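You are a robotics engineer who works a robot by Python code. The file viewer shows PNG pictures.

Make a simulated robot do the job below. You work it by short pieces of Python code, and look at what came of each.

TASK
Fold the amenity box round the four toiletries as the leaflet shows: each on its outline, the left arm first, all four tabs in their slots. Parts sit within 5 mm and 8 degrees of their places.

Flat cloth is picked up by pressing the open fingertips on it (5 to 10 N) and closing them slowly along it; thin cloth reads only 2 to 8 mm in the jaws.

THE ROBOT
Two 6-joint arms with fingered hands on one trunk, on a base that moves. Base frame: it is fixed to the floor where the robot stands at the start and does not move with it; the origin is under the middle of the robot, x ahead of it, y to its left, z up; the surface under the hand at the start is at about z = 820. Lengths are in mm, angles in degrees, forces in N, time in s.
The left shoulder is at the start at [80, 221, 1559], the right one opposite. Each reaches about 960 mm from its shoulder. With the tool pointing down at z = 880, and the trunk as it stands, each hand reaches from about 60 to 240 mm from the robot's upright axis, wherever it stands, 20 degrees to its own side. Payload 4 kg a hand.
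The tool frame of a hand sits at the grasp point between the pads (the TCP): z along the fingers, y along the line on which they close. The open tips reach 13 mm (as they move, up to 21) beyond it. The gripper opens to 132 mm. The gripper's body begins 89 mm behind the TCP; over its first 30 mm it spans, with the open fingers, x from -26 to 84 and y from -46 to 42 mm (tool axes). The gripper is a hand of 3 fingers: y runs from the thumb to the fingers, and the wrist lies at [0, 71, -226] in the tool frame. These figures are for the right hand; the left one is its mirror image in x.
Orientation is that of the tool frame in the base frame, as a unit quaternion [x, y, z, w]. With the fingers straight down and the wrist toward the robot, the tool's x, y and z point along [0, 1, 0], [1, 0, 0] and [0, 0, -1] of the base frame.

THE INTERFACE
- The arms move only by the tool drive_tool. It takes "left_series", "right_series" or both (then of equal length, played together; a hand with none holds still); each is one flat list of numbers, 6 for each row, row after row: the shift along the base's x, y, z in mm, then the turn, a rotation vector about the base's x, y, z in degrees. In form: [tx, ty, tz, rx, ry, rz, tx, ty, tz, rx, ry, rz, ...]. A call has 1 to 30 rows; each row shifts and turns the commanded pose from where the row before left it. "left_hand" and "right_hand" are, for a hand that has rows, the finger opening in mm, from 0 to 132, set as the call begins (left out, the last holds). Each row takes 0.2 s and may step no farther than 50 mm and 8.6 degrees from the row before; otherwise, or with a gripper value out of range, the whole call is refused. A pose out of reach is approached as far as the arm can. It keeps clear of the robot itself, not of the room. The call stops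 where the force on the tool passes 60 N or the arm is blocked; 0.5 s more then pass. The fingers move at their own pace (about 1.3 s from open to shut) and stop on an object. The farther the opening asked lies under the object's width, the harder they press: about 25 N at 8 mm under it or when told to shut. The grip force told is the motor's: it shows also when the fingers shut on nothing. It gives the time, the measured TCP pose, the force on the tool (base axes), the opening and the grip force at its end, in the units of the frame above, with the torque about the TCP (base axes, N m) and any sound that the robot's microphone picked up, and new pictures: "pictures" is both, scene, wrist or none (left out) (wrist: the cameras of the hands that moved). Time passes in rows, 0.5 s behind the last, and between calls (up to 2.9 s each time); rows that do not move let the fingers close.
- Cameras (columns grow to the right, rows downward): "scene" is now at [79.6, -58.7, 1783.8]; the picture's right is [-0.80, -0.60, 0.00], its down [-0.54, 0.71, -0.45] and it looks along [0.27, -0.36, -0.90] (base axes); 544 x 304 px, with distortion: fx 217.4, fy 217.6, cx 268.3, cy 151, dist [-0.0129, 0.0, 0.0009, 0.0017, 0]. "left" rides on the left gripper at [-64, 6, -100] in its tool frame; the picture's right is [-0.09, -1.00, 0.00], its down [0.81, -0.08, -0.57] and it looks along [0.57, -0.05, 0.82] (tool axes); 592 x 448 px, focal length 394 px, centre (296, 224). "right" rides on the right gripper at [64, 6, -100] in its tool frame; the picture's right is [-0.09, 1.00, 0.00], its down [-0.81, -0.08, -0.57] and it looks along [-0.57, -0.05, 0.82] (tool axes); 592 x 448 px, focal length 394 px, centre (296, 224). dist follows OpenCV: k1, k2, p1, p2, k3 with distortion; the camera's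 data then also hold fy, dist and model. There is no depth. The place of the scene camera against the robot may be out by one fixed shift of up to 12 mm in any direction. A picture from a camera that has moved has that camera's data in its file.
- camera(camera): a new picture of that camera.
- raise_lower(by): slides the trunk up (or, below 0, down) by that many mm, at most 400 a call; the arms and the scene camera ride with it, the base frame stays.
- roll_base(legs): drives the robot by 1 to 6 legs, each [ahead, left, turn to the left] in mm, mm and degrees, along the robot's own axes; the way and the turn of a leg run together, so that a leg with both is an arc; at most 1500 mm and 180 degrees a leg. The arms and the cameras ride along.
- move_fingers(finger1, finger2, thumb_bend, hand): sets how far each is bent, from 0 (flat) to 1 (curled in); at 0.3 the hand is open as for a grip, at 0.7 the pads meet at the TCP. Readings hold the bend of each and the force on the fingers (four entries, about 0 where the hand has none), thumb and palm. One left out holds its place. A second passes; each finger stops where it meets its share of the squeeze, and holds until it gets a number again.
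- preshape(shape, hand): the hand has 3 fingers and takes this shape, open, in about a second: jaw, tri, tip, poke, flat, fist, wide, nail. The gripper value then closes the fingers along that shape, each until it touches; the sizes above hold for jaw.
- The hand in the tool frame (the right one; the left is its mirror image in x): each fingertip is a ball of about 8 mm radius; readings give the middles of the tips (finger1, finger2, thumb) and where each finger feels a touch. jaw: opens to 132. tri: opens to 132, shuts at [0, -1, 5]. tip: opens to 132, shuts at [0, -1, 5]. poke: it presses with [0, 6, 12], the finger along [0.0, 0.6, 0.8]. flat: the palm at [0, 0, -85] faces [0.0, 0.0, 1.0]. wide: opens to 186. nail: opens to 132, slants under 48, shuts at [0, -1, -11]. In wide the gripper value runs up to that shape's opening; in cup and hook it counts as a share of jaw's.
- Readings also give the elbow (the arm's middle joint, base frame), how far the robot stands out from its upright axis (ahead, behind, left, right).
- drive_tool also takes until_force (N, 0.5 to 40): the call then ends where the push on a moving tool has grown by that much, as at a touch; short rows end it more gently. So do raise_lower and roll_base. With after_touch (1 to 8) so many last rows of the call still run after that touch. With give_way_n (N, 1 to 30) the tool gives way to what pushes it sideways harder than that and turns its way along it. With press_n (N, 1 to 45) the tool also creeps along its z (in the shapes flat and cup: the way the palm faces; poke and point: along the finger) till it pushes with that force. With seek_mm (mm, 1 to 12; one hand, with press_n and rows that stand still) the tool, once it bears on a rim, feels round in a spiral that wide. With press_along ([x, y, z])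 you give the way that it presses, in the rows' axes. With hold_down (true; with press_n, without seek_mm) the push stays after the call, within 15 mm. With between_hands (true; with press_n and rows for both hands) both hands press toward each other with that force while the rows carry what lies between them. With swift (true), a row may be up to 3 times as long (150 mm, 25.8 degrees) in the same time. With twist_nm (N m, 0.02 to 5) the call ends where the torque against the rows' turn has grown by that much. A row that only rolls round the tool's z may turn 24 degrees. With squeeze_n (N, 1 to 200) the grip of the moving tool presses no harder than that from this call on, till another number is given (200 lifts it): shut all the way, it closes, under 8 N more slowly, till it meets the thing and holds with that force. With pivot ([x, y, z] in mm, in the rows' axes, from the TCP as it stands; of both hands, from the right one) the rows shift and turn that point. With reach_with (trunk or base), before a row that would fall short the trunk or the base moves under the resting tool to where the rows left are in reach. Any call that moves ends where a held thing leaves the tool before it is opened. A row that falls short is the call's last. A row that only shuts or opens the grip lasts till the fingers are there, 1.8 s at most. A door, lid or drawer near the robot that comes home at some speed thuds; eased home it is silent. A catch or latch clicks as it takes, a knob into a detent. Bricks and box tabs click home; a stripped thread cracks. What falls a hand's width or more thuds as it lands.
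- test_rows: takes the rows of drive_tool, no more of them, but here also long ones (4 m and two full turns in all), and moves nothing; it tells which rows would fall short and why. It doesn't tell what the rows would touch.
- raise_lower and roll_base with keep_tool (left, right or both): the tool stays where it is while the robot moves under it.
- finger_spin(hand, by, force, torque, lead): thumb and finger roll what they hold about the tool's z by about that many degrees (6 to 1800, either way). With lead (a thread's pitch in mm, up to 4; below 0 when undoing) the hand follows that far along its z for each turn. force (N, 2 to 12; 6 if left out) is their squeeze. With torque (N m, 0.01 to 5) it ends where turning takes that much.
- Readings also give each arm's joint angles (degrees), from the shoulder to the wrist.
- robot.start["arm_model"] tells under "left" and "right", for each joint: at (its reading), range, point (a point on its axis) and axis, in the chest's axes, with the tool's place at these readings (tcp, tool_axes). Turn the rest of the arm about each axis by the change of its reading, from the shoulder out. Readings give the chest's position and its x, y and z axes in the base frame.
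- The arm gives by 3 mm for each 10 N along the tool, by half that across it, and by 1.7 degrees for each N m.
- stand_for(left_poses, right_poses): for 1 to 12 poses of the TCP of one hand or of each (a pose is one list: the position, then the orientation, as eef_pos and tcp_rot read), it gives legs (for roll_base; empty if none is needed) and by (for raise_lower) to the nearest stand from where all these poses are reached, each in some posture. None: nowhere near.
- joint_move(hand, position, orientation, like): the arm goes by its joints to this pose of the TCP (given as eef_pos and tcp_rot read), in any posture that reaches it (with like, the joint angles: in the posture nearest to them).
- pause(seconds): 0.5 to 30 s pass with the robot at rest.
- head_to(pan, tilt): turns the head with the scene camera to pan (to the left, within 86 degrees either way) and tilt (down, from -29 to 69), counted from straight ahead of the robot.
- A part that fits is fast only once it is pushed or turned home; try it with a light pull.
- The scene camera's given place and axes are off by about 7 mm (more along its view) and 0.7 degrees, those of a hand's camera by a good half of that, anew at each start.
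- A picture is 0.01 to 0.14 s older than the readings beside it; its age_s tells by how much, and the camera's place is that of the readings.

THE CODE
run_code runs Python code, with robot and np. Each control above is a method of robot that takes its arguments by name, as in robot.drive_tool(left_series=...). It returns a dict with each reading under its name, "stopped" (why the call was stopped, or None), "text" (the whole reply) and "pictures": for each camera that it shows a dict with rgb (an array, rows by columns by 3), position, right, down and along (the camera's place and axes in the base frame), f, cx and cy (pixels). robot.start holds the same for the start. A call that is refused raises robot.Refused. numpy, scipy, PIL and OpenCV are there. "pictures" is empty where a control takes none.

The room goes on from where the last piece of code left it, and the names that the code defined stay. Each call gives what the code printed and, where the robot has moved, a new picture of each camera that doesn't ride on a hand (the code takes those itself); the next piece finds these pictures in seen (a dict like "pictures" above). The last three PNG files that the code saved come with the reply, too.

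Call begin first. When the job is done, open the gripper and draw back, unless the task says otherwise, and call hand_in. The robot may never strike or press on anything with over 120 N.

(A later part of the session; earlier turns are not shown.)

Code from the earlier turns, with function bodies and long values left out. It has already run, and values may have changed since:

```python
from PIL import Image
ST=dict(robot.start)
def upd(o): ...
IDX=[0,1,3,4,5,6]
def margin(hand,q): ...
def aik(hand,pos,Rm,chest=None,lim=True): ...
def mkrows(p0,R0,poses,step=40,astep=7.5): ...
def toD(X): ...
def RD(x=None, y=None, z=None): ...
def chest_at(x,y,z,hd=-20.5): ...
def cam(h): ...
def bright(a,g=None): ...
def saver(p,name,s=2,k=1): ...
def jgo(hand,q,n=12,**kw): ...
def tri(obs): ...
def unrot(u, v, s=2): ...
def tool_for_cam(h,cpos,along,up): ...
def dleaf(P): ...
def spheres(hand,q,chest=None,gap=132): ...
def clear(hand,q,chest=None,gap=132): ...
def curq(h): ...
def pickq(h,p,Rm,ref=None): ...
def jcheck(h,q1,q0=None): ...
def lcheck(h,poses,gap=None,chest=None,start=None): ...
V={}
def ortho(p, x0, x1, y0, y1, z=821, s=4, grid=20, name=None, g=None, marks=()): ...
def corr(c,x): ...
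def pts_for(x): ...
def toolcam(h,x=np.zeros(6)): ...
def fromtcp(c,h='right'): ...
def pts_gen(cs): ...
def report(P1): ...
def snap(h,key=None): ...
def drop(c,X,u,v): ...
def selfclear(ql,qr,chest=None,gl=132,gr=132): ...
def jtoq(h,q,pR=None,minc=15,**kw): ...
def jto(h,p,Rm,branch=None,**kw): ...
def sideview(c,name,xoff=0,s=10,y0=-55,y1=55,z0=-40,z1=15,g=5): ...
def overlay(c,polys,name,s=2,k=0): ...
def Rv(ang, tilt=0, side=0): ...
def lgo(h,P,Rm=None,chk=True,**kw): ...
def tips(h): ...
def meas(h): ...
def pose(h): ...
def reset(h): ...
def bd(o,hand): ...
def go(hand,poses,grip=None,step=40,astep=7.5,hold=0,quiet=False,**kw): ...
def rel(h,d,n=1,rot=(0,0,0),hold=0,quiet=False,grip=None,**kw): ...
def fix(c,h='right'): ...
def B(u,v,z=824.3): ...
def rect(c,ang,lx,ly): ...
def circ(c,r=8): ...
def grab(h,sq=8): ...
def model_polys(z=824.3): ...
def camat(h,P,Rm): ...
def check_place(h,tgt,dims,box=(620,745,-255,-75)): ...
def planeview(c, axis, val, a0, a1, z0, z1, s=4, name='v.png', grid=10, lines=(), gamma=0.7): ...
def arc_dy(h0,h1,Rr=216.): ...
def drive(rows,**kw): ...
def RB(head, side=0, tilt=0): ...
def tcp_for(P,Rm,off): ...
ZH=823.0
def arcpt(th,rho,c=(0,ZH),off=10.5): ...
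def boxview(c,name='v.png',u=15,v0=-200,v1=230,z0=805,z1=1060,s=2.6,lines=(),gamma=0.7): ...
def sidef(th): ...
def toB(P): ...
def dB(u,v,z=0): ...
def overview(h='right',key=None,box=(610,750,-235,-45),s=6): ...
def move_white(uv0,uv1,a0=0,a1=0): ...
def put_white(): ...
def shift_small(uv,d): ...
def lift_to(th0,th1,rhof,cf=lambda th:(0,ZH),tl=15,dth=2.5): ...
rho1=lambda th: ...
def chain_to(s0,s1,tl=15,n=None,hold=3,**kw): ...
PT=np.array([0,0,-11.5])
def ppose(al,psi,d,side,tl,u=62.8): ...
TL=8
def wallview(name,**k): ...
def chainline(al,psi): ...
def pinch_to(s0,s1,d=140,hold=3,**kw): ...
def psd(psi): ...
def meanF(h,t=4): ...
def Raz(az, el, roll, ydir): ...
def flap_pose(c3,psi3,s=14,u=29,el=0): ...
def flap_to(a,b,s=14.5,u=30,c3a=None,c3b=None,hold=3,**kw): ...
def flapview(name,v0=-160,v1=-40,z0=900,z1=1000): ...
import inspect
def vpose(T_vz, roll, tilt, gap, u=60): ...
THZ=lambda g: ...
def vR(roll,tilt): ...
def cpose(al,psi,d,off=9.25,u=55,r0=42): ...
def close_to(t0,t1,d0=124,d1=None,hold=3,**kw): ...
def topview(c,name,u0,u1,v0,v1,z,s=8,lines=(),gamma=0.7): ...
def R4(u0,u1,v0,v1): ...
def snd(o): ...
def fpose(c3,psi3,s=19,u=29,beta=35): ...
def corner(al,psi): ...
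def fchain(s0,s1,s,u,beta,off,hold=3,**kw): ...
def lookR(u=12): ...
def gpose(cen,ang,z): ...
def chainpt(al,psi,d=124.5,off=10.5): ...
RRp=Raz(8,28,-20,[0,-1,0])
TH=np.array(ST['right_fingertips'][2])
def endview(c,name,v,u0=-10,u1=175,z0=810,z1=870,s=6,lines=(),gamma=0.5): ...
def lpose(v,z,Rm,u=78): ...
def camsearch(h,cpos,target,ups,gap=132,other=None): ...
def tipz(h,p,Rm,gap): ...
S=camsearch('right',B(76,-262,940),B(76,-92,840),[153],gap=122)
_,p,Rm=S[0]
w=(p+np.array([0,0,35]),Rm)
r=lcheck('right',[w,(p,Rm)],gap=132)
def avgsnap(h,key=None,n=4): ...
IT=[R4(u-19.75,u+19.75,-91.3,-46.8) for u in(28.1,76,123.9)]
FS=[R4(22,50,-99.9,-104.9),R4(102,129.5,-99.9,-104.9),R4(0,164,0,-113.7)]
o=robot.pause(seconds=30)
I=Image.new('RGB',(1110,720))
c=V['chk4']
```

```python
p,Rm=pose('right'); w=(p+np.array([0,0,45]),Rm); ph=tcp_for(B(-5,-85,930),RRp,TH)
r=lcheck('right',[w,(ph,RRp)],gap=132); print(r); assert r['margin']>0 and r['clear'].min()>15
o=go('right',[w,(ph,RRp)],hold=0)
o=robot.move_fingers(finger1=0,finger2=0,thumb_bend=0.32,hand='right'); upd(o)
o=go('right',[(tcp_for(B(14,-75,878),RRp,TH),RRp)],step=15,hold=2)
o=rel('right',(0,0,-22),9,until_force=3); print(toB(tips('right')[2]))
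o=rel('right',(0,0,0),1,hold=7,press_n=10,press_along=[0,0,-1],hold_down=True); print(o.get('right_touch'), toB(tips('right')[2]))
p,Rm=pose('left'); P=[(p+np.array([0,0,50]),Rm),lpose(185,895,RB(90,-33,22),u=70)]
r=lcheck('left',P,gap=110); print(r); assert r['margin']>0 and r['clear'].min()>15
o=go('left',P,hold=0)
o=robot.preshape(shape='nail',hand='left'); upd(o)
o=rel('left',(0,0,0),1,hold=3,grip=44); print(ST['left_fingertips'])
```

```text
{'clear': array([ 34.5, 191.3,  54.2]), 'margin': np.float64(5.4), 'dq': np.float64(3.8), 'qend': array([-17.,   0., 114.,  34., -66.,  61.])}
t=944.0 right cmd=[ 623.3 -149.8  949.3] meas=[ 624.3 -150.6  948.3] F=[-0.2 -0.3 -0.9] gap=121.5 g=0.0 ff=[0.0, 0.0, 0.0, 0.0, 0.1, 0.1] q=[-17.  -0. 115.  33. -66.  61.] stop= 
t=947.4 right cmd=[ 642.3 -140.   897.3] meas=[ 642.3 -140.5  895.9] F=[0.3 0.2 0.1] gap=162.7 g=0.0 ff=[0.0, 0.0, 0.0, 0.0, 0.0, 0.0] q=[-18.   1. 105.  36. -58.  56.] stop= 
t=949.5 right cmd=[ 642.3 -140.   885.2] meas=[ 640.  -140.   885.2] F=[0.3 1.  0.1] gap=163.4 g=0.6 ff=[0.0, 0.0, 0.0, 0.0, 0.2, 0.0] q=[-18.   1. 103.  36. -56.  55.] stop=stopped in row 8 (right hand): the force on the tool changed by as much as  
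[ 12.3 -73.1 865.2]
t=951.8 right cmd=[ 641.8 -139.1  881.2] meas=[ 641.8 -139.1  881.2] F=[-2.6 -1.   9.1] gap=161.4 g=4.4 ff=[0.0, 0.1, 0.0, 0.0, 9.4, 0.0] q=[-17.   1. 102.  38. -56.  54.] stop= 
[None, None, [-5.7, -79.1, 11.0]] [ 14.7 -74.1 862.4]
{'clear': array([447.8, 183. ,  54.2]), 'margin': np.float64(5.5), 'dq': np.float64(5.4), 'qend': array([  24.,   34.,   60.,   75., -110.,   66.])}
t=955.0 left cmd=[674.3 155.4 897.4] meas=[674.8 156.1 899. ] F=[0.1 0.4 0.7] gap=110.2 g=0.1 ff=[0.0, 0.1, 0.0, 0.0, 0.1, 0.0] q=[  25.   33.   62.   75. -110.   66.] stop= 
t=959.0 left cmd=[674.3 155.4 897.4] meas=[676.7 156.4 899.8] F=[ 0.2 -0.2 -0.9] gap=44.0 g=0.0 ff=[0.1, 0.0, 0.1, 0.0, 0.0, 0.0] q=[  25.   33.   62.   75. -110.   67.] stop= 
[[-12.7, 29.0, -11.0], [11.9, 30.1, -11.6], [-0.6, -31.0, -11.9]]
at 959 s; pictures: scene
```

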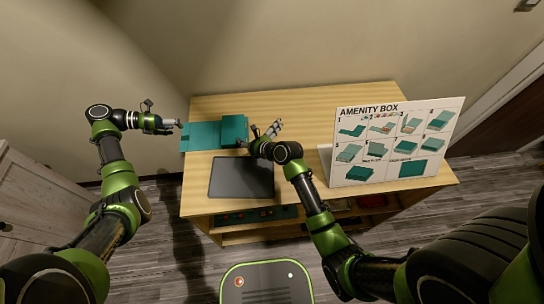

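```python
Rl=RB(90,-33,20)
P=[lpose(193,850,Rl),lpose(191,809,Rl)]
o=go('left',P,step=15,hold=1)
o=go('left',[lpose(159.5,809,Rl)],step=6,hold=2,until_force=4)
assert not o['stopped']
def chain2(s0,s1,tl=20,n=None,hold=3,**kw):
    s0=np.array(s0,float); s1=np.array(s1,float); n=n or max(1,int(abs(s1[1]-s0[1])/2))
    P=[lpose(*chainpt(*s),RB(90,sidef(s[1]),tl)) for s in [s0+(s1-s0)*t for t in np.linspace(0,1,n+1)[1:]]]
    r=lcheck('left',P,gap=44); assert isinstance(r,dict) and r['margin']>0,r
    qe=[q for q in aik('left',*P[-1]) if q[5]<0][0]; sc=selfclear(qe,curq('right'),gl=44,gr=ST['right_finger_gap']); assert sc>12,sc
    o=go('left',P,hold=hold,**kw); print(snd(o),toD(ST['right_force'])); return o
o=chain2((0,0,125),(25,25,125))
c=snap('left'); saver(c,'l.png',s=1.5,k=0)
```

```text
t=960.9 left cmd=[682.9 161.2 811.5] meas=[686.4 162.1 811.1] F=[ 0.3  0.6 -0.4] gap=44.0 g=0.1 ff=[0.0, 0.1, 0.1, 0.0, 0.1, 0.0] q=[  25.   43.   31.   68. -104.   47.] stop= 
t=962.7 left cmd=[681.9 129.7 811.7] meas=[682.7 130.4 812.4] F=[ 0.1 -0.1  0.4] gap=44.0 g=0.0 ff=[0.1, 0.0, 0.0, 0.0, 0.1, 0.0] q=[  22.   37.   41.   70. -103.   53.] stop= 
t=965.8 left cmd=[682.7 118.8 881.3] meas=[683.8 119.9 883.7] F=[ 0.8  0.5 -1.5] gap=44.1 g=0.0 ff=[1.3, 0.0, 0.0, 0.1, 0.0, 0.0] q=[  20.   31.   66.   70. -105.   70.] stop= 
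[] [-1.9 -0.3  9.5]
at 966 s; pictures: scene, l.png
```

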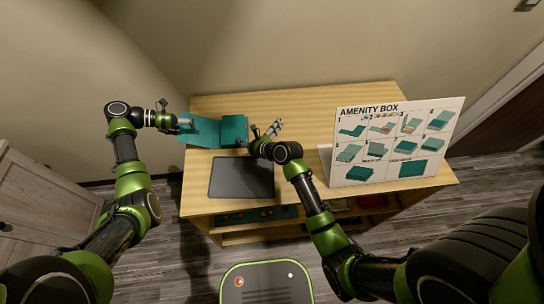

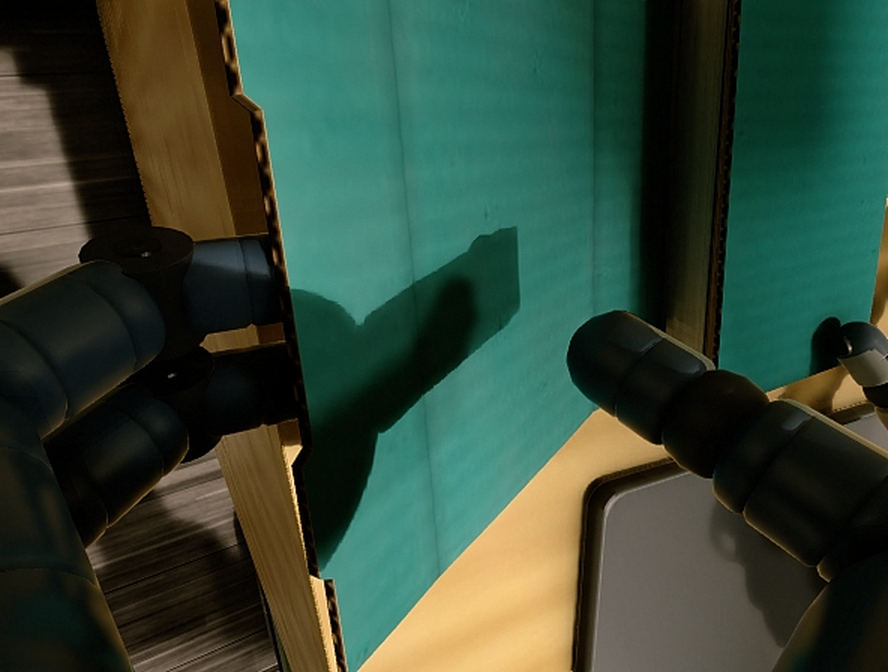

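```python
o=rel('right',(0,0,0),1,hold=6,press_n=15,press_along=[0,0,-1],hold_down=True); print(toB(tips('right')[2]))
o=chain2((25,25,125),(55,55,124))
c=snap('left'); saver(c,'a.png',s=1.2,k=0)
o=chain2((55,55,124),(88,88,123))
c=snap('left'); saver(c,'l.png',s=1.2,k=0)
c=snap('right'); saver(c,'b.png',s=1.2,k=0)
```

```text
t=967.5 right cmd=[ 641.2 -138.3  880.8] meas=[ 641.2 -138.3  880.8] F=[-1.6 -0.6 14.4] gap=161.3 g=7.9 ff=[0.0, 0.0, 0.0, 0.1, 15.0, 0.0] q=[-17.   1. 102.  40. -55.  53.] stop= 
[ 14.3 -73.1 862.5]
t=971.2 left cmd=[683.1  69.  943.4] meas=[683.9  69.9 943.6] F=[ 0.4  1.1 -1.3] gap=43.4 g=0.1 ff=[1.5, 0.1, 0.1, 0.0, 0.0, 0.1] q=[  13.   28.   83.   66. -102.   85.] stop= 
[] [-1.3 -0.4 14.9]
t=975.1 left cmd=[683.3 -14.3 972. ] meas=[684.2 -13.6 972.2] F=[-0.3  1.4 -0.7] gap=44.2 g=0.1 ff=[0.0, 1.3, 0.1, 0.0, 0.0, 0.1] q=[  1.  28.  93.  54. -98.  97.] stop= 
[] [-0.9 -1.1 14.7]
at 975 s; pictures: scene, a.png, l.png, b.png
```

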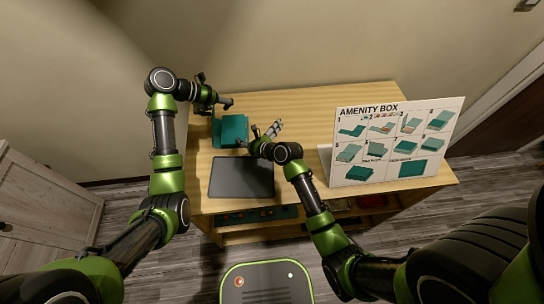

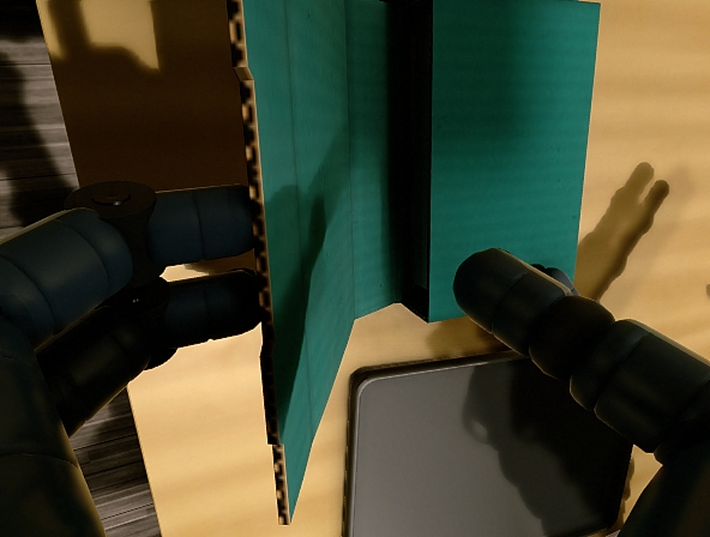

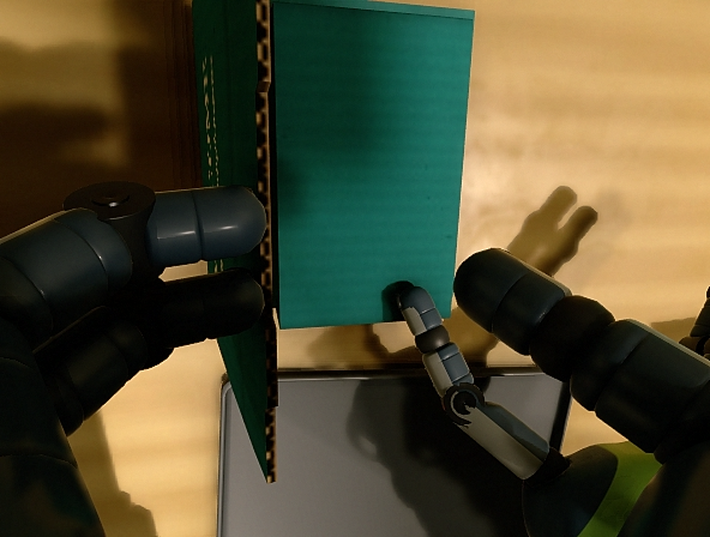

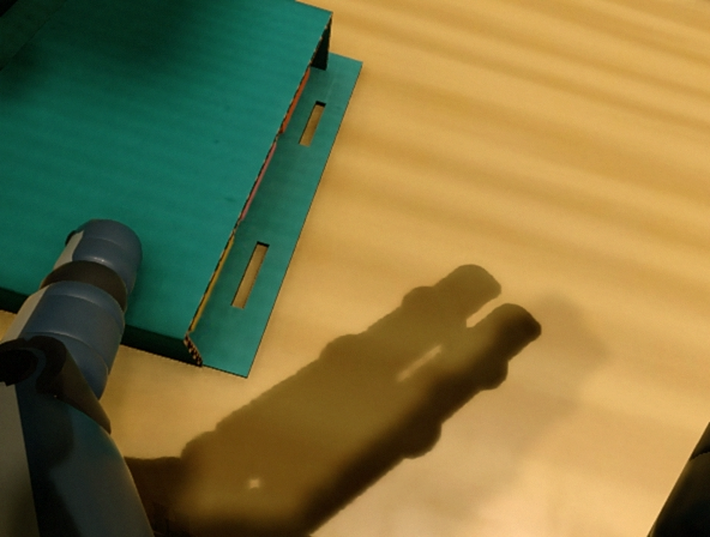

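```python
c=snap('left','w88'); 
boxview(c,'b.png',u=2.5,v0=-110,v1=70,z0=810,z1=1000,s=4.5,gamma=0.5,lines=[[(0,ZH),(0,ZH+34.5)]])
print([toB(t) for t in tips('left')],ST.get('left_touch'),toB(toD(c['position'])))
```

```text
[array([ 78.7,  16.5, 980.7]), array([ 56.3,  17.4, 970.5]), array([ 62.6, -43.2, 989.4])] [None, [13.7, 25.1, -4.9], None] [  97.1   13.3 1084.1]
at 975 s; pictures: b.png
```

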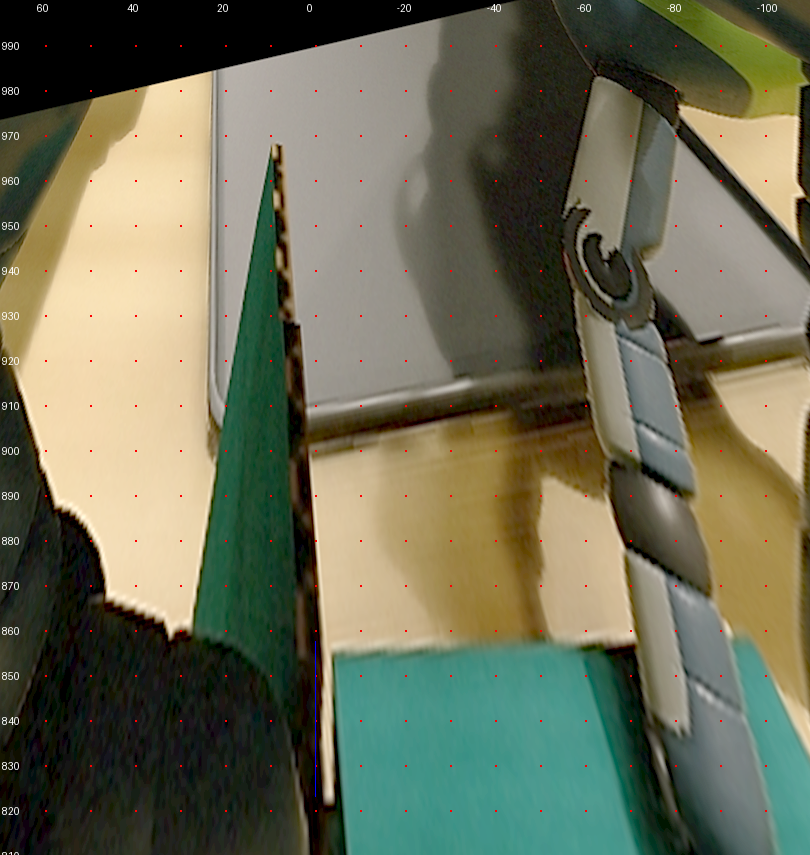

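```python
o=rel('left',dB(0,4,-18),5,hold=2)
print([toB(t) for t in tips('left')],ST.get('left_touch'))
o=rel('right',(0,0,0),1,hold=6,press_n=24,press_along=[0,0,-1],hold_down=True); print(toB(tips('right')[2]))
c=snap('left','w88b'); saver(c,'l.png',s=1.5,k=0)
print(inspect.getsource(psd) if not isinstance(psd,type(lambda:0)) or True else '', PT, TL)
```

```text
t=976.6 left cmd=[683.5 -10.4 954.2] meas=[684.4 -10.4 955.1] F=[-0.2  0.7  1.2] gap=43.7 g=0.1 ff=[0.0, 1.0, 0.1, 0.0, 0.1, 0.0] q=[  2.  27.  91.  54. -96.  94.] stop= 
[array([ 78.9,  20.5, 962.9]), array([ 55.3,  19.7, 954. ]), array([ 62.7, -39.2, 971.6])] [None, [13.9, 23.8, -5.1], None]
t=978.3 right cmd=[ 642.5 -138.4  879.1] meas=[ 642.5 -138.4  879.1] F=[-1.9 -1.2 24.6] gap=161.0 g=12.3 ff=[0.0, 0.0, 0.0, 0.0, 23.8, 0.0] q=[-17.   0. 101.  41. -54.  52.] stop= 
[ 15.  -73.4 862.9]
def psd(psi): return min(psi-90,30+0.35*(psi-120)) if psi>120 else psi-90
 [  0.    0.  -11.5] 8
at 978 s; pictures: scene, l.png
```

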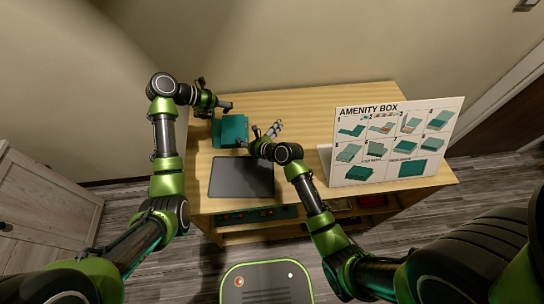

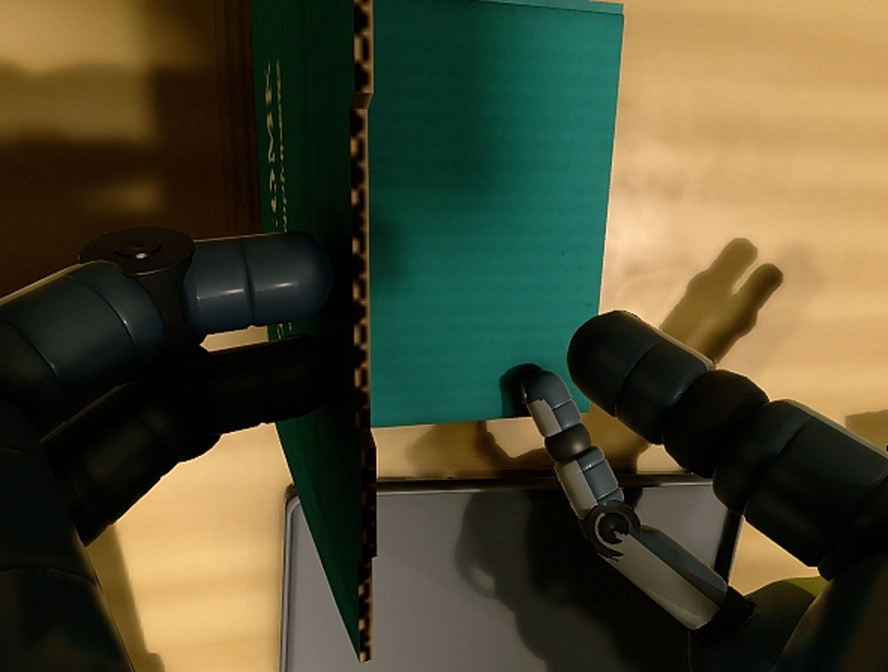

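```python
def ppose2(al,psi,d=118,side=None,tl=8,u=66):
    side=psd2(psi) if side is None else side
    v,z=chainpt(al,psi,d,0); Rm=RB(90,side,tl); return tcp_for(B(u,v,z),Rm,PT),Rm
psd2=lambda psi: np.interp(psi,[60,100,120,155],[-25,4,14,30])
print(chainpt(19,100,118,0))
P=[ppose2(19,100)]
r=lcheck('left',P,gap=44); print(r); assert r['margin']>0
for al,psi in[(45,122),(70,142),(92,155)]:
    q=[q for q in aik('left',*ppose2(al,psi)) if q[5]<0][0]; print(al,np.round(q[IDX]),margin('left',q),selfclear(q,curq('right'),gl=10,gr=161))
o=go('left',P,step=5,astep=3,hold=2)
o=grab('left',14); print(o.get('left_touch'))
c=snap('left'); saver(c,'l.png',s=1.5,k=0)
```

```text
(np.float64(12.129905893478654), np.float64(950.4394161842125))
{'clear': array([335.9, 183.3, 139.6]), 'margin': np.float64(11.2), 'dq': np.float64(3.0), 'qend': array([  -3.,   34.,   82.,   37., -104.,  102.])}
45 [ -12.   35.   80.   24. -102.  107.] 13.18804129062734 64.5608154320685
70 [-19.  38.  73.  13. -98. 110.] 17.43845351888511 33.311853976438556
92 [-24.  40.  64.   6. -93. 113.] 21.85599430244649 29.55175770226269
t=980.8 left cmd=[683.3  13.9 939.1] meas=[684.1  12.7 939. ] F=[-0.3 -0.2 -0.3] gap=44.6 g=0.1 ff=[0.3, 0.3, 0.0, 0.1, 0.1, 0.0] q=[  -3.   33.   83.   37. -104.  102.] stop= 
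t=984.0 left cmd=[683.3  13.9 939.1] meas=[684.2  12.8 939.3] F=[0.2 0.4 1.4] gap=4.9 g=14.1 ff=[3.9, 4.7, 0.0, 0.2, 7.5, 0.0] q=[  -3.   34.   83.   37. -104.  102.] stop= 
[[-10.8, 11.0, -11.9], [12.5, 10.8, -12.2], [0.3, 7.8, -16.5]]
at 984 s; pictures: scene, l.png
```

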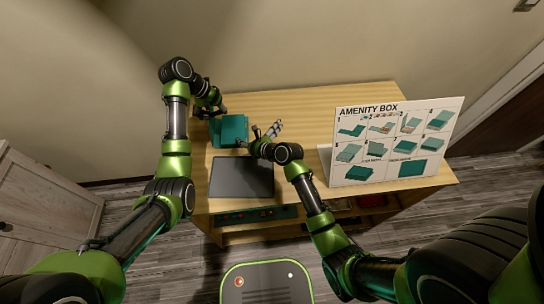

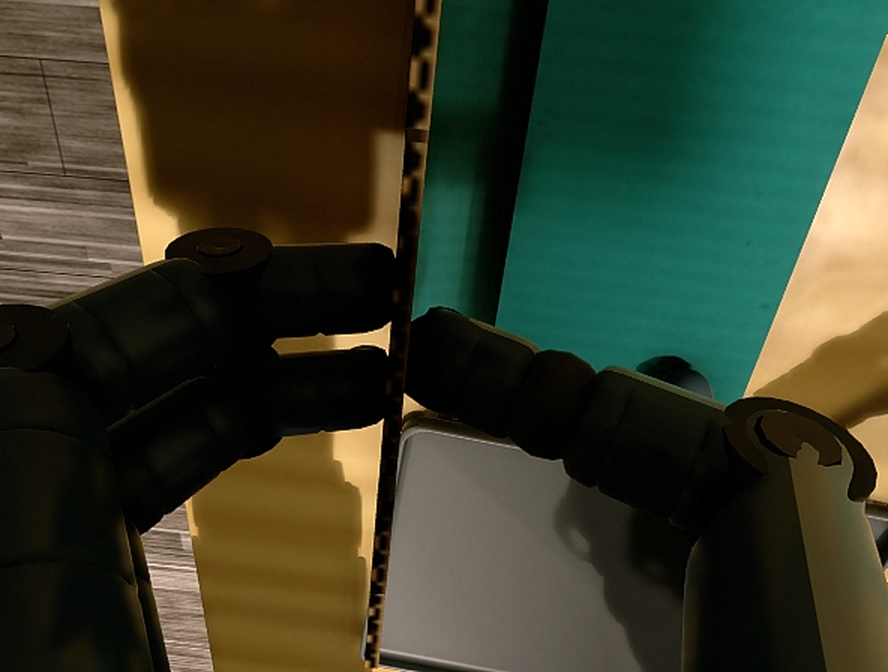

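```python
o=grab('left',22); print(o.get('left_touch'),ST['left_fingertips'])
PT2=np.array([0,9.4,-14.])
def ppose2(al,psi,d=120.5,side=None,tl=8,u=66):
    side=psd2(psi) if side is None else side
    v,z=chainpt(al,psi,d,0); Rm=RB(90,side,tl); return tcp_for(B(u,v,z),Rm,PT2),Rm
psd2=lambda psi: np.interp(psi,[60,95.5,120,155],[-25,4,16,30])
p,Rm=pose('left'); print(toB(toD(p+Rm@PT2)),chainpt(17,95.5,120.5,0))
def steer(s0,s1,hold=3,d=120.5,**kw):
    s0=np.array(s0,float); s1=np.array(s1,float); n=max(1,int(np.abs(s1-s0).max()/1.5))
    P=[ppose2(*(s0+(s1-s0)*t),d=d) for t in np.linspace(0,1,n+1)]
    rows=mkrows(*P[0],P[1:])+[np.zeros(6)]*hold
    qe=[q for q in aik('left',*P[-1]) if q[5]<0][0]; sc=selfclear(qe,curq('right'),gl=10,gr=ST['right_finger_gap']); assert sc>15 and margin('left',qe)>0,sc
    o=drive({'left':rows},**kw); F=toD(o['left_mean force']) if 'left_mean force' in o else toD(o['left_force'])
    print(s1,'F',np.round(F,1),'ff',o['left_finger forces'],'R',toD(o['right_eef_pos']),o['right_finger forces'][4],snd(o)); return F
F=steer((17,95.5),(27,105))
if np.linalg.norm(F)<6: F=steer((27,105),(37,114))
c=snap('left'); saver(c,'l.png',s=1.2,k=0)
c=snap('right'); saver(c,'b.png',s=1.2,k=0)
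```

```text
t=984.9 left cmd=[683.3  13.9 939.1] meas=[684.3  12.9 939.4] F=[-0.1  1.6  1.6] gap=3.2 g=21.7 ff=[8.7, 8.5, 0.0, 0.0, 16.0, 0.1] q=[  -3.   34.   83.   37. -104.  102.] stop= 
[[-10.7, 11.4, -12.5], [12.5, 10.1, -11.6], [-0.1, 8.4, -16.5]] [[-12.7, 15.7, -12.8], [11.6, 17.0, -11.8], [0.3, 2.1, -16.1]]
[ 65.7  21.1 953.6] (np.float64(21.443100902037738), np.float64(953.0320657161794))
[ 27. 105.] F [ 1.5  2.7 -2.4] ff [7.9, 8.8, 0.0, 0.0, 14.8, 0.2] R [ 642.6 -138.   879. ] 24.0 []
[ 37. 114.] F [2.2 3.6 0.2] ff [8.2, 10.1, 0.0, 0.0, 15.7, 0.0] R [ 642.6 -138.   879. ] 24.2 []
at 989 s; pictures: scene, l.png, b.png
```

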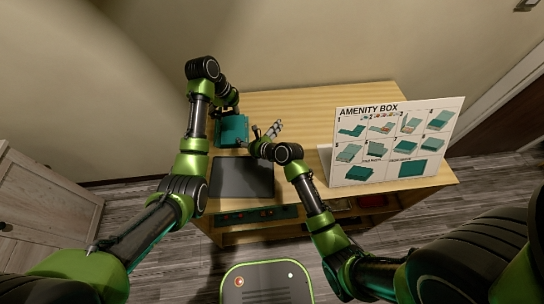

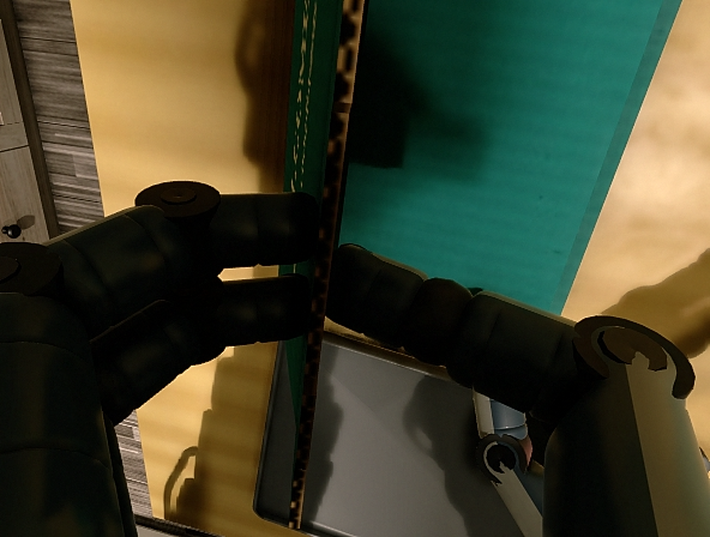

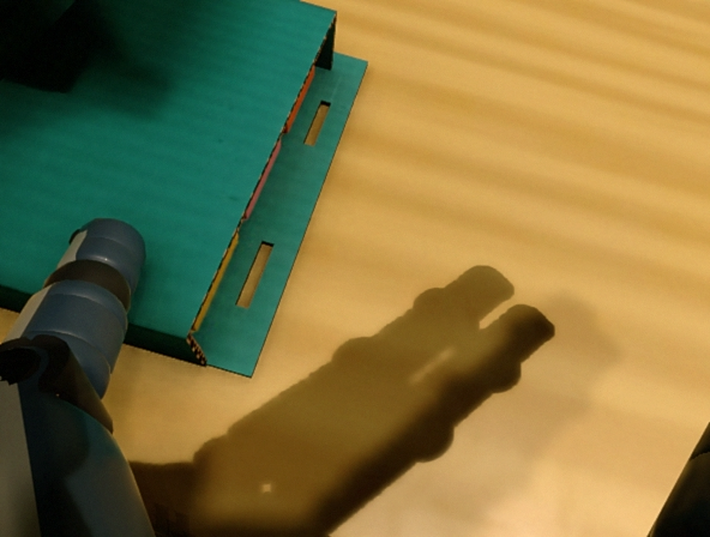

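```python
o=rel('left',dB(1.2,0,0),1,quiet=True)
S=[(37,114),(50,126),(63,137),(76,146),(86,152)]
for a,b in zip(S[:-1],S[1:]):
    F=steer(a,b); last=b
    if np.linalg.norm(F)>7.5: break
c=snap('left','w2'); saver(c,'l.png',s=1.2,k=0)
c=snap('right'); saver(c,'b.png',s=1.2,k=0)
```

```text
[ 50. 126.] F [-0.6  4.6  0.1] ff [8.7, 10.7, 0.0, 0.0, 16.1, 0.1] R [ 642.8 -138.   879. ] 23.9 []
[ 63. 137.] F [1.5 4.5 0.1] ff [9.1, 11.5, 0.1, 0.0, 17.0, 0.0] R [ 642.9 -138.2  879. ] 23.9 []
[ 76. 146.] F [-1.6  4.9  0.1] ff [9.1, 11.6, 0.0, 0.1, 17.1, 0.1] R [ 642.6 -137.9  879.1] 23.8 []
[ 86. 152.] F [-4.8  5.2  0.3] ff [8.9, 11.3, 0.0, 0.1, 16.3, 0.1] R [ 642.6 -138.   879.1] 23.6 []
at 998 s; pictures: scene, l.png, b.png
```

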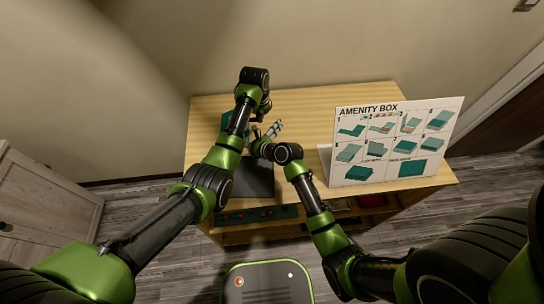

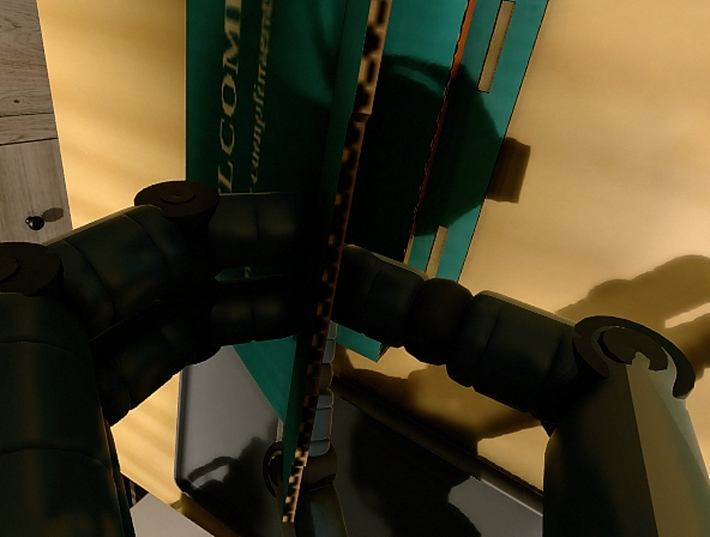

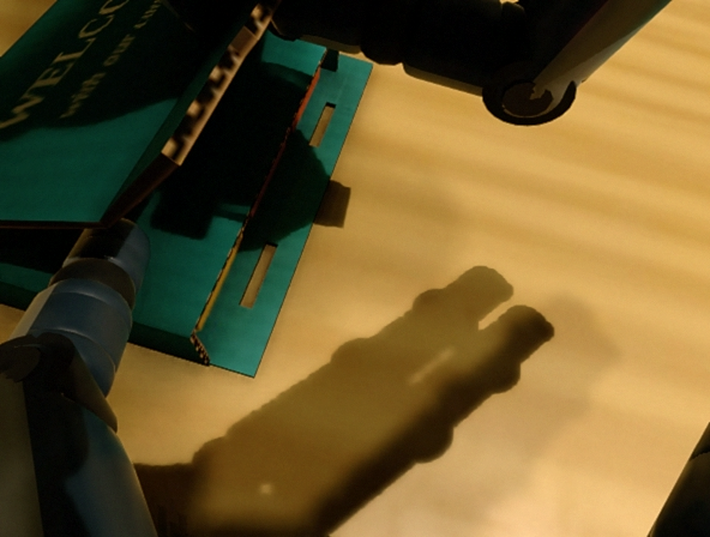

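```python
o=rel('left',dB(-1.5,0,0),1,hold=3)
c=snap('right'); boxview(c,'b.png',u=2.5,v0=-130,v1=30,z0=815,z1=950,s=6,gamma=0.5,lines=[[(0,ZH),chainpt(86,152,0,0),chainpt(86,152,135,0)]])
c=snap('left'); boxview(c,'a.png',u=2.5,v0=-130,v1=30,z0=815,z1=950,s=6,gamma=0.5,lines=[[(0,ZH),chainpt(86,152,0,0),chainpt(86,152,135,0)]])
print(ST['left_touch'],ST['left_fingertips'],ST['left_ft_torque'])
```

```text
t=998.9 left cmd=[ 681.2 -104.6  897.9] meas=[ 682.7 -103.9  898.1] F=[0.1 4.2 0. ] gap=2.8 g=21.5 ff=[8.8, 10.9, 0.0, 0.0, 16.1, 0.0] q=[-24.  40.  66.   7. -94. 113.] stop= 
[[-8.1, 10.9, -5.5], [14.8, 12.9, -5.4], [-0.6, 8.0, -16.5]] [[-11.2, 17.0, -11.0], [12.7, 18.5, -11.4], [0.0, 1.9, -15.5]] [0.12, -0.05, -0.13]
at 999 s; pictures: scene, b.png, a.png
```

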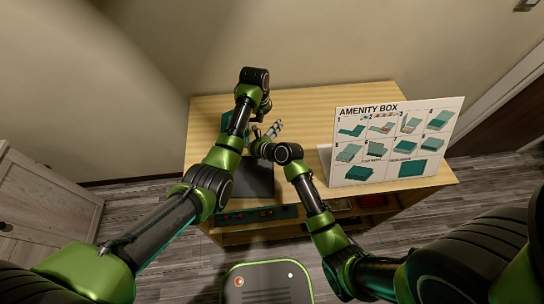

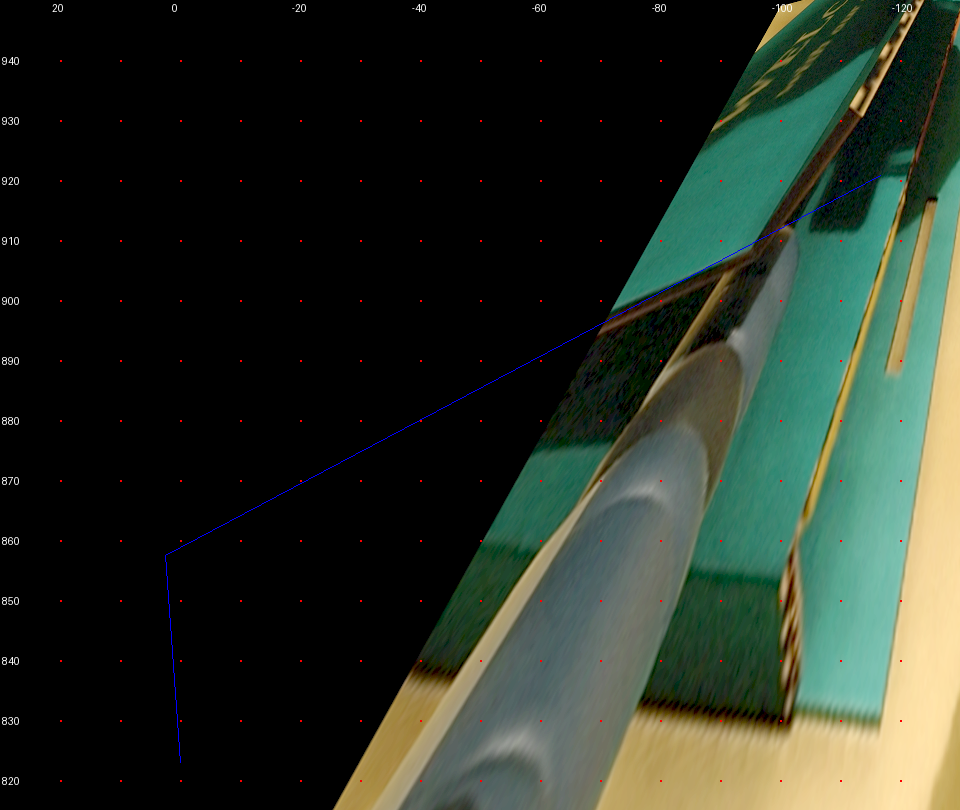

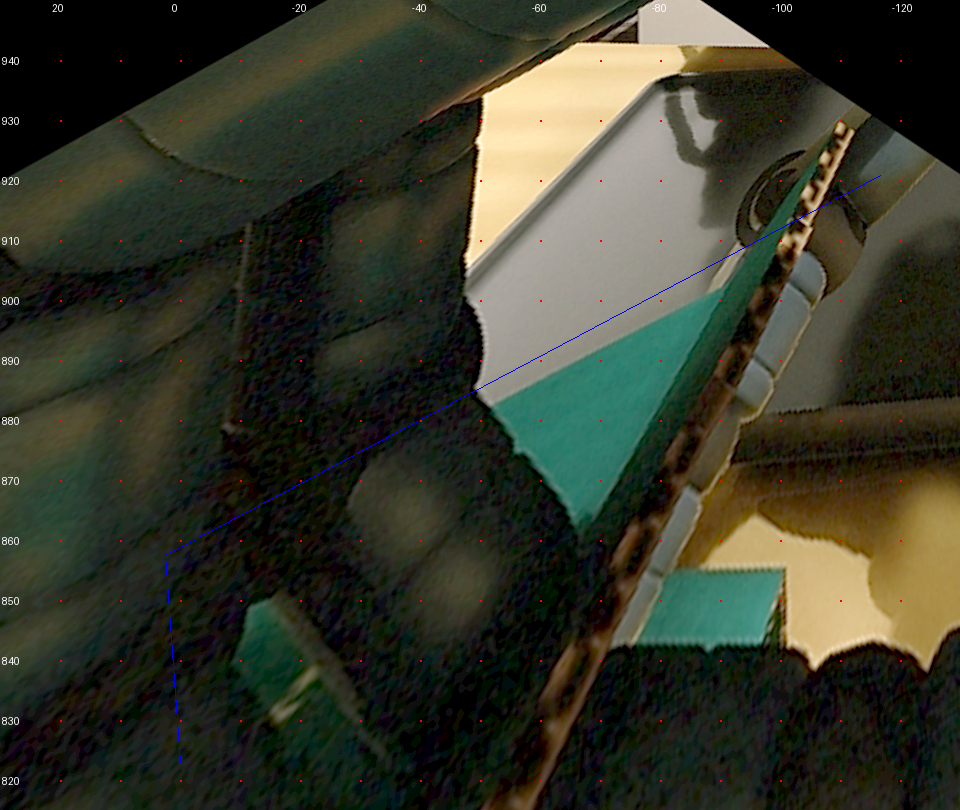

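```python
F=steer((86,152),(91,154))
o=robot.pause(seconds=20); upd(o); print(toD(o['left_mean force']),toD(o['right_eef_pos']),o['right_finger forces'])
F=steer((91,154),(80,140))
F=steer((80,140),(70,126))
F=steer((70,126),(63,116))
c=snap('left'); saver(c,'l.png',s=1.2,k=0)
```

```text
[ 91. 154.] F [2.2 4.8 0.2] ff [8.0, 11.5, 0.0, 0.1, 15.8, 0.0] R [ 642.8 -138.1  879.1] 24.1 []
[2.  3.6 0.1] [ 642.3 -138.4  879.1] [0.0, 0.0, 0.0, 0.0, 24.3, 0.0]
[ 80. 140.] F [ 0.4 -0.4  1.2] ff [7.6, 10.5, 0.0, 0.0, 17.9, 0.1] R [ 642.4 -138.6  879.1] 23.9 []
[ 70. 126.] F [ 3.9 -0.6  1. ] ff [7.7, 8.9, 0.0, 0.1, 16.8, 0.0] R [ 642.3 -138.4  879.1] 24.3 []
[ 63. 116.] F [ 3.4 -0.3  0. ] ff [7.9, 8.6, 0.1, 0.1, 16.8, 0.0] R [ 642.2 -138.3  879.1] 24.4 []
at 1028 s; pictures: scene, l.png
```

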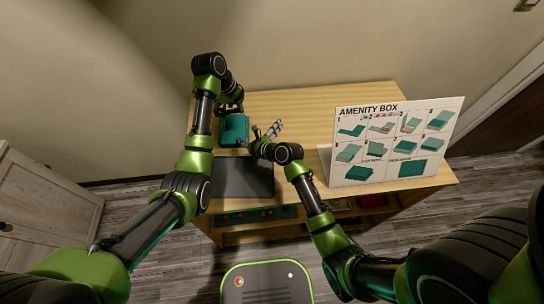

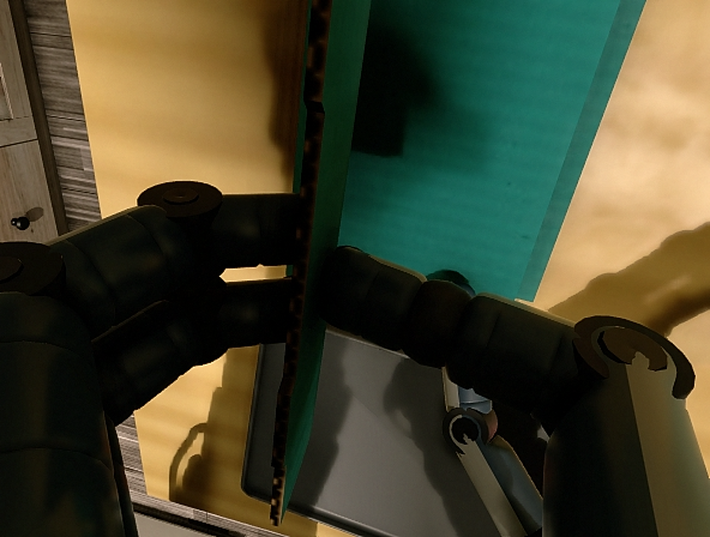

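```python
o=rel('left',dB(1.0,0,0),1,quiet=True)
F=steer((63,116),(78,136))
F=steer((78,136),(92,151))
o=robot.pause(seconds=10); upd(o); print(toD(o['left_mean force']))
F=steer((92,151),(84,142))
o=rel('left',(0,0,0),1,hold=4,grip=44)
o=rel('left',dB(0,-10,40),4,hold=3)
c=snap('left'); saver(c,'l.png',s=1.2,k=0)
boxview(c,'a.png',u=2.5,v0=-130,v1=30,z0=815,z1=970,s=5,gamma=0.5,lines=[[(0,ZH),chainpt(84,142,0,0),chainpt(84,142,135,0)]])
```

```text
[ 78. 136.] F [ 0.1  2.6 -1.3] ff [6.8, 11.0, 0.1, 0.1, 15.6, 0.1] R [ 642.3 -138.2  879.1] 24.3 []
[ 92. 151.] F [1.1 3.  0.1] ff [7.9, 11.2, 0.0, 0.0, 16.3, 0.0] R [ 642.4 -138.3  879.1] 24.2 []
[1.1 3.  0.1]
[ 84. 142.] F [ 2.7 -0.1  1.1] ff [7.3, 9.6, 0.0, 0.0, 16.7, 0.0] R [ 642.6 -138.6  879.1] 24.0 []
t=1048.0 left cmd=[682.6 -93.4 915.7] meas=[683.  -94.3 916. ] F=[-0.5 -0.6  0.6] gap=44.0 g=0.1 ff=[0.0, 0.0, 0.0, 0.0, 0.0, 0.0] q=[-22.  38.  71.  11. -97. 112.] stop= 
t=1049.5 left cmd=[ 682.5 -103.6  955.9] meas=[ 682.7 -105.   956.9] F=[-0.1 -0.5  0.3] gap=44.0 g=0.1 ff=[0.0, 0.0, 0.0, 0.0, 0.1, 0.1] q=[ -22.   41.   74.   11. -102.  114.] stop=
at 1050 s; pictures: scene, l.png, a.png
```

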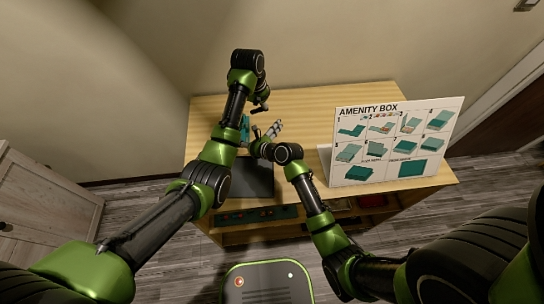

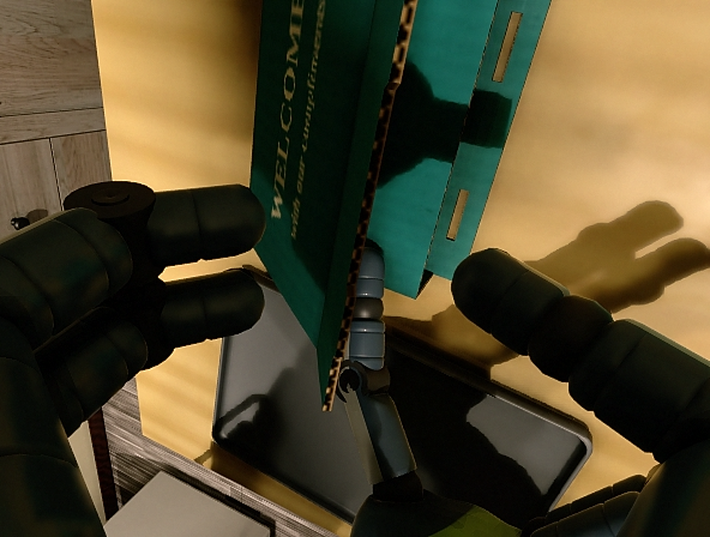

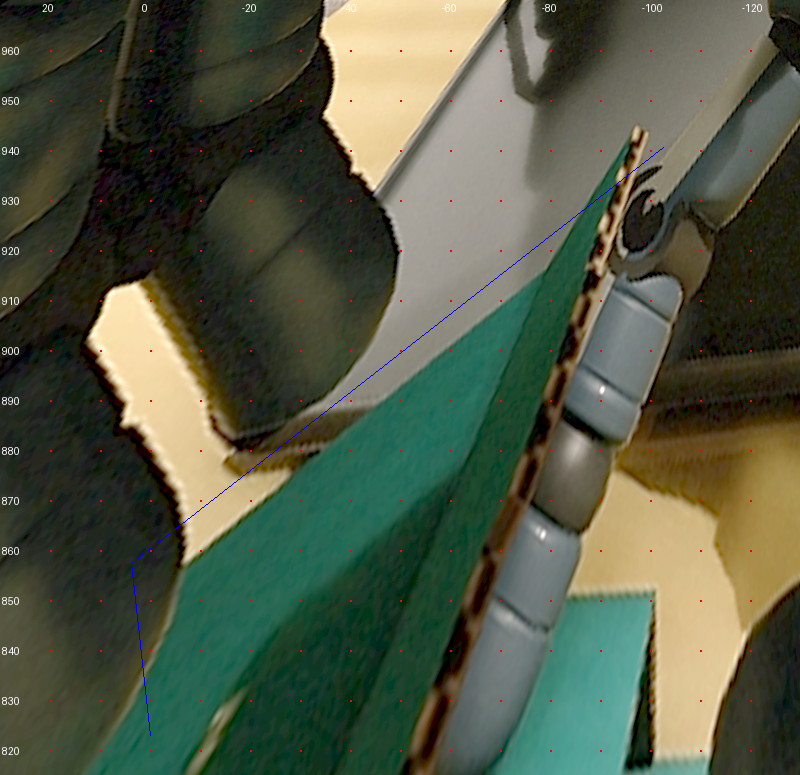

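```python
o=rel('left',dB(0,45,30),3,hold=0)
o=robot.preshape(shape='jaw',hand='left'); upd(o)
o=rel('left',(0,0,0),1,hold=3,grip=9,squeeze_n=25); TL3=np.array(ST['left_fingertips']); print(TL3)
Rp=RB(90,-18,15)
def lth(v,z,Rm,u=55): return tcp_for(B(u,v,z),Rm,TL3[2]),Rm
P=[lth(-45,950,Rp),lth(-52,918,Rp)]
r=lcheck('left',P,gap=9); print(r); assert r['margin']>0
q=[q for q in aik('left',*lth(-52,885,Rp)) if q[5]<0][0]; sc=selfclear(q,curq('right'),gl=10,gr=161); print(sc); assert sc>12
o=go('left',P,step=15,hold=1)
print([toB(t) for t in tips('left')])
o=go('left',[lth(-52,890,Rp)],step=3,hold=3); print([toB(t) for t in tips('left')])
c=snap('right'); saver(c,'b.png',s=1.2,k=0)
c=snap('left'); saver(c,'l.png',s=1.2,k=0)
```

```text
t=1050.7 left cmd=[683.3 -58.7 986. ] meas=[683.2 -59.  987.1] F=[-0.2  0.5  1.5] gap=44.0 g=0.1 ff=[0.1, 0.0, 0.0, 0.0, 0.1, 0.1] q=[ -18.   40.   80.   12. -108.  111.] stop= 
t=1054.5 left cmd=[683.3 -58.7 986. ] meas=[683.3 -58.9 987.3] F=[0.2 0.3 0. ] gap=9.1 g=0.1 ff=[0.0, 0.0, 0.0, 0.0, 0.0, 0.1] q=[ -18.   40.   80.   12. -108.  111.] stop= 
[[-11.7  12.2   5.4]
 [ 12.1  12.    5.3]
 [  0.  -14.5   4.6]]
{'clear': array([239.6, 188.9, 104.2]), 'margin': np.float64(8.5), 'dq': np.float64(4.4), 'qend': array([  1.,  26.,  84.,  59., -94.,  94.])}
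62.600328299593855
t=1056.9 left cmd=[669.6 -35.4 917.7] meas=[669.1 -35.4 916.8] F=[0.5 0.8 0.4] gap=9.2 g=0.1 ff=[0.1, 0.0, 0.0, 0.0, 0.1, 0.0] q=[  1.  25.  86.  59. -95.  94.] stop= 
[array([ 68.6, -26.9, 912.2]), array([ 45.5, -27. , 906.2]), array([ 54.9, -52. , 917.8])]
t=1059.5 left cmd=[669.7 -35.3 889.9] meas=[669.7 -35.2 889.2] F=[-0.4  2.1  1.2] gap=9.2 g=0.1 ff=[0.1, 1.5, 0.0, 0.0, 0.3, 0.1] q=[  1.  25.  82.  58. -93.  90.] stop= 
[array([ 68.6, -26.9, 884.3]), array([ 45.6, -27. , 878.3]), array([ 55., -52., 890.])]
at 1060 s; pictures: scene, b.png, l.png
```

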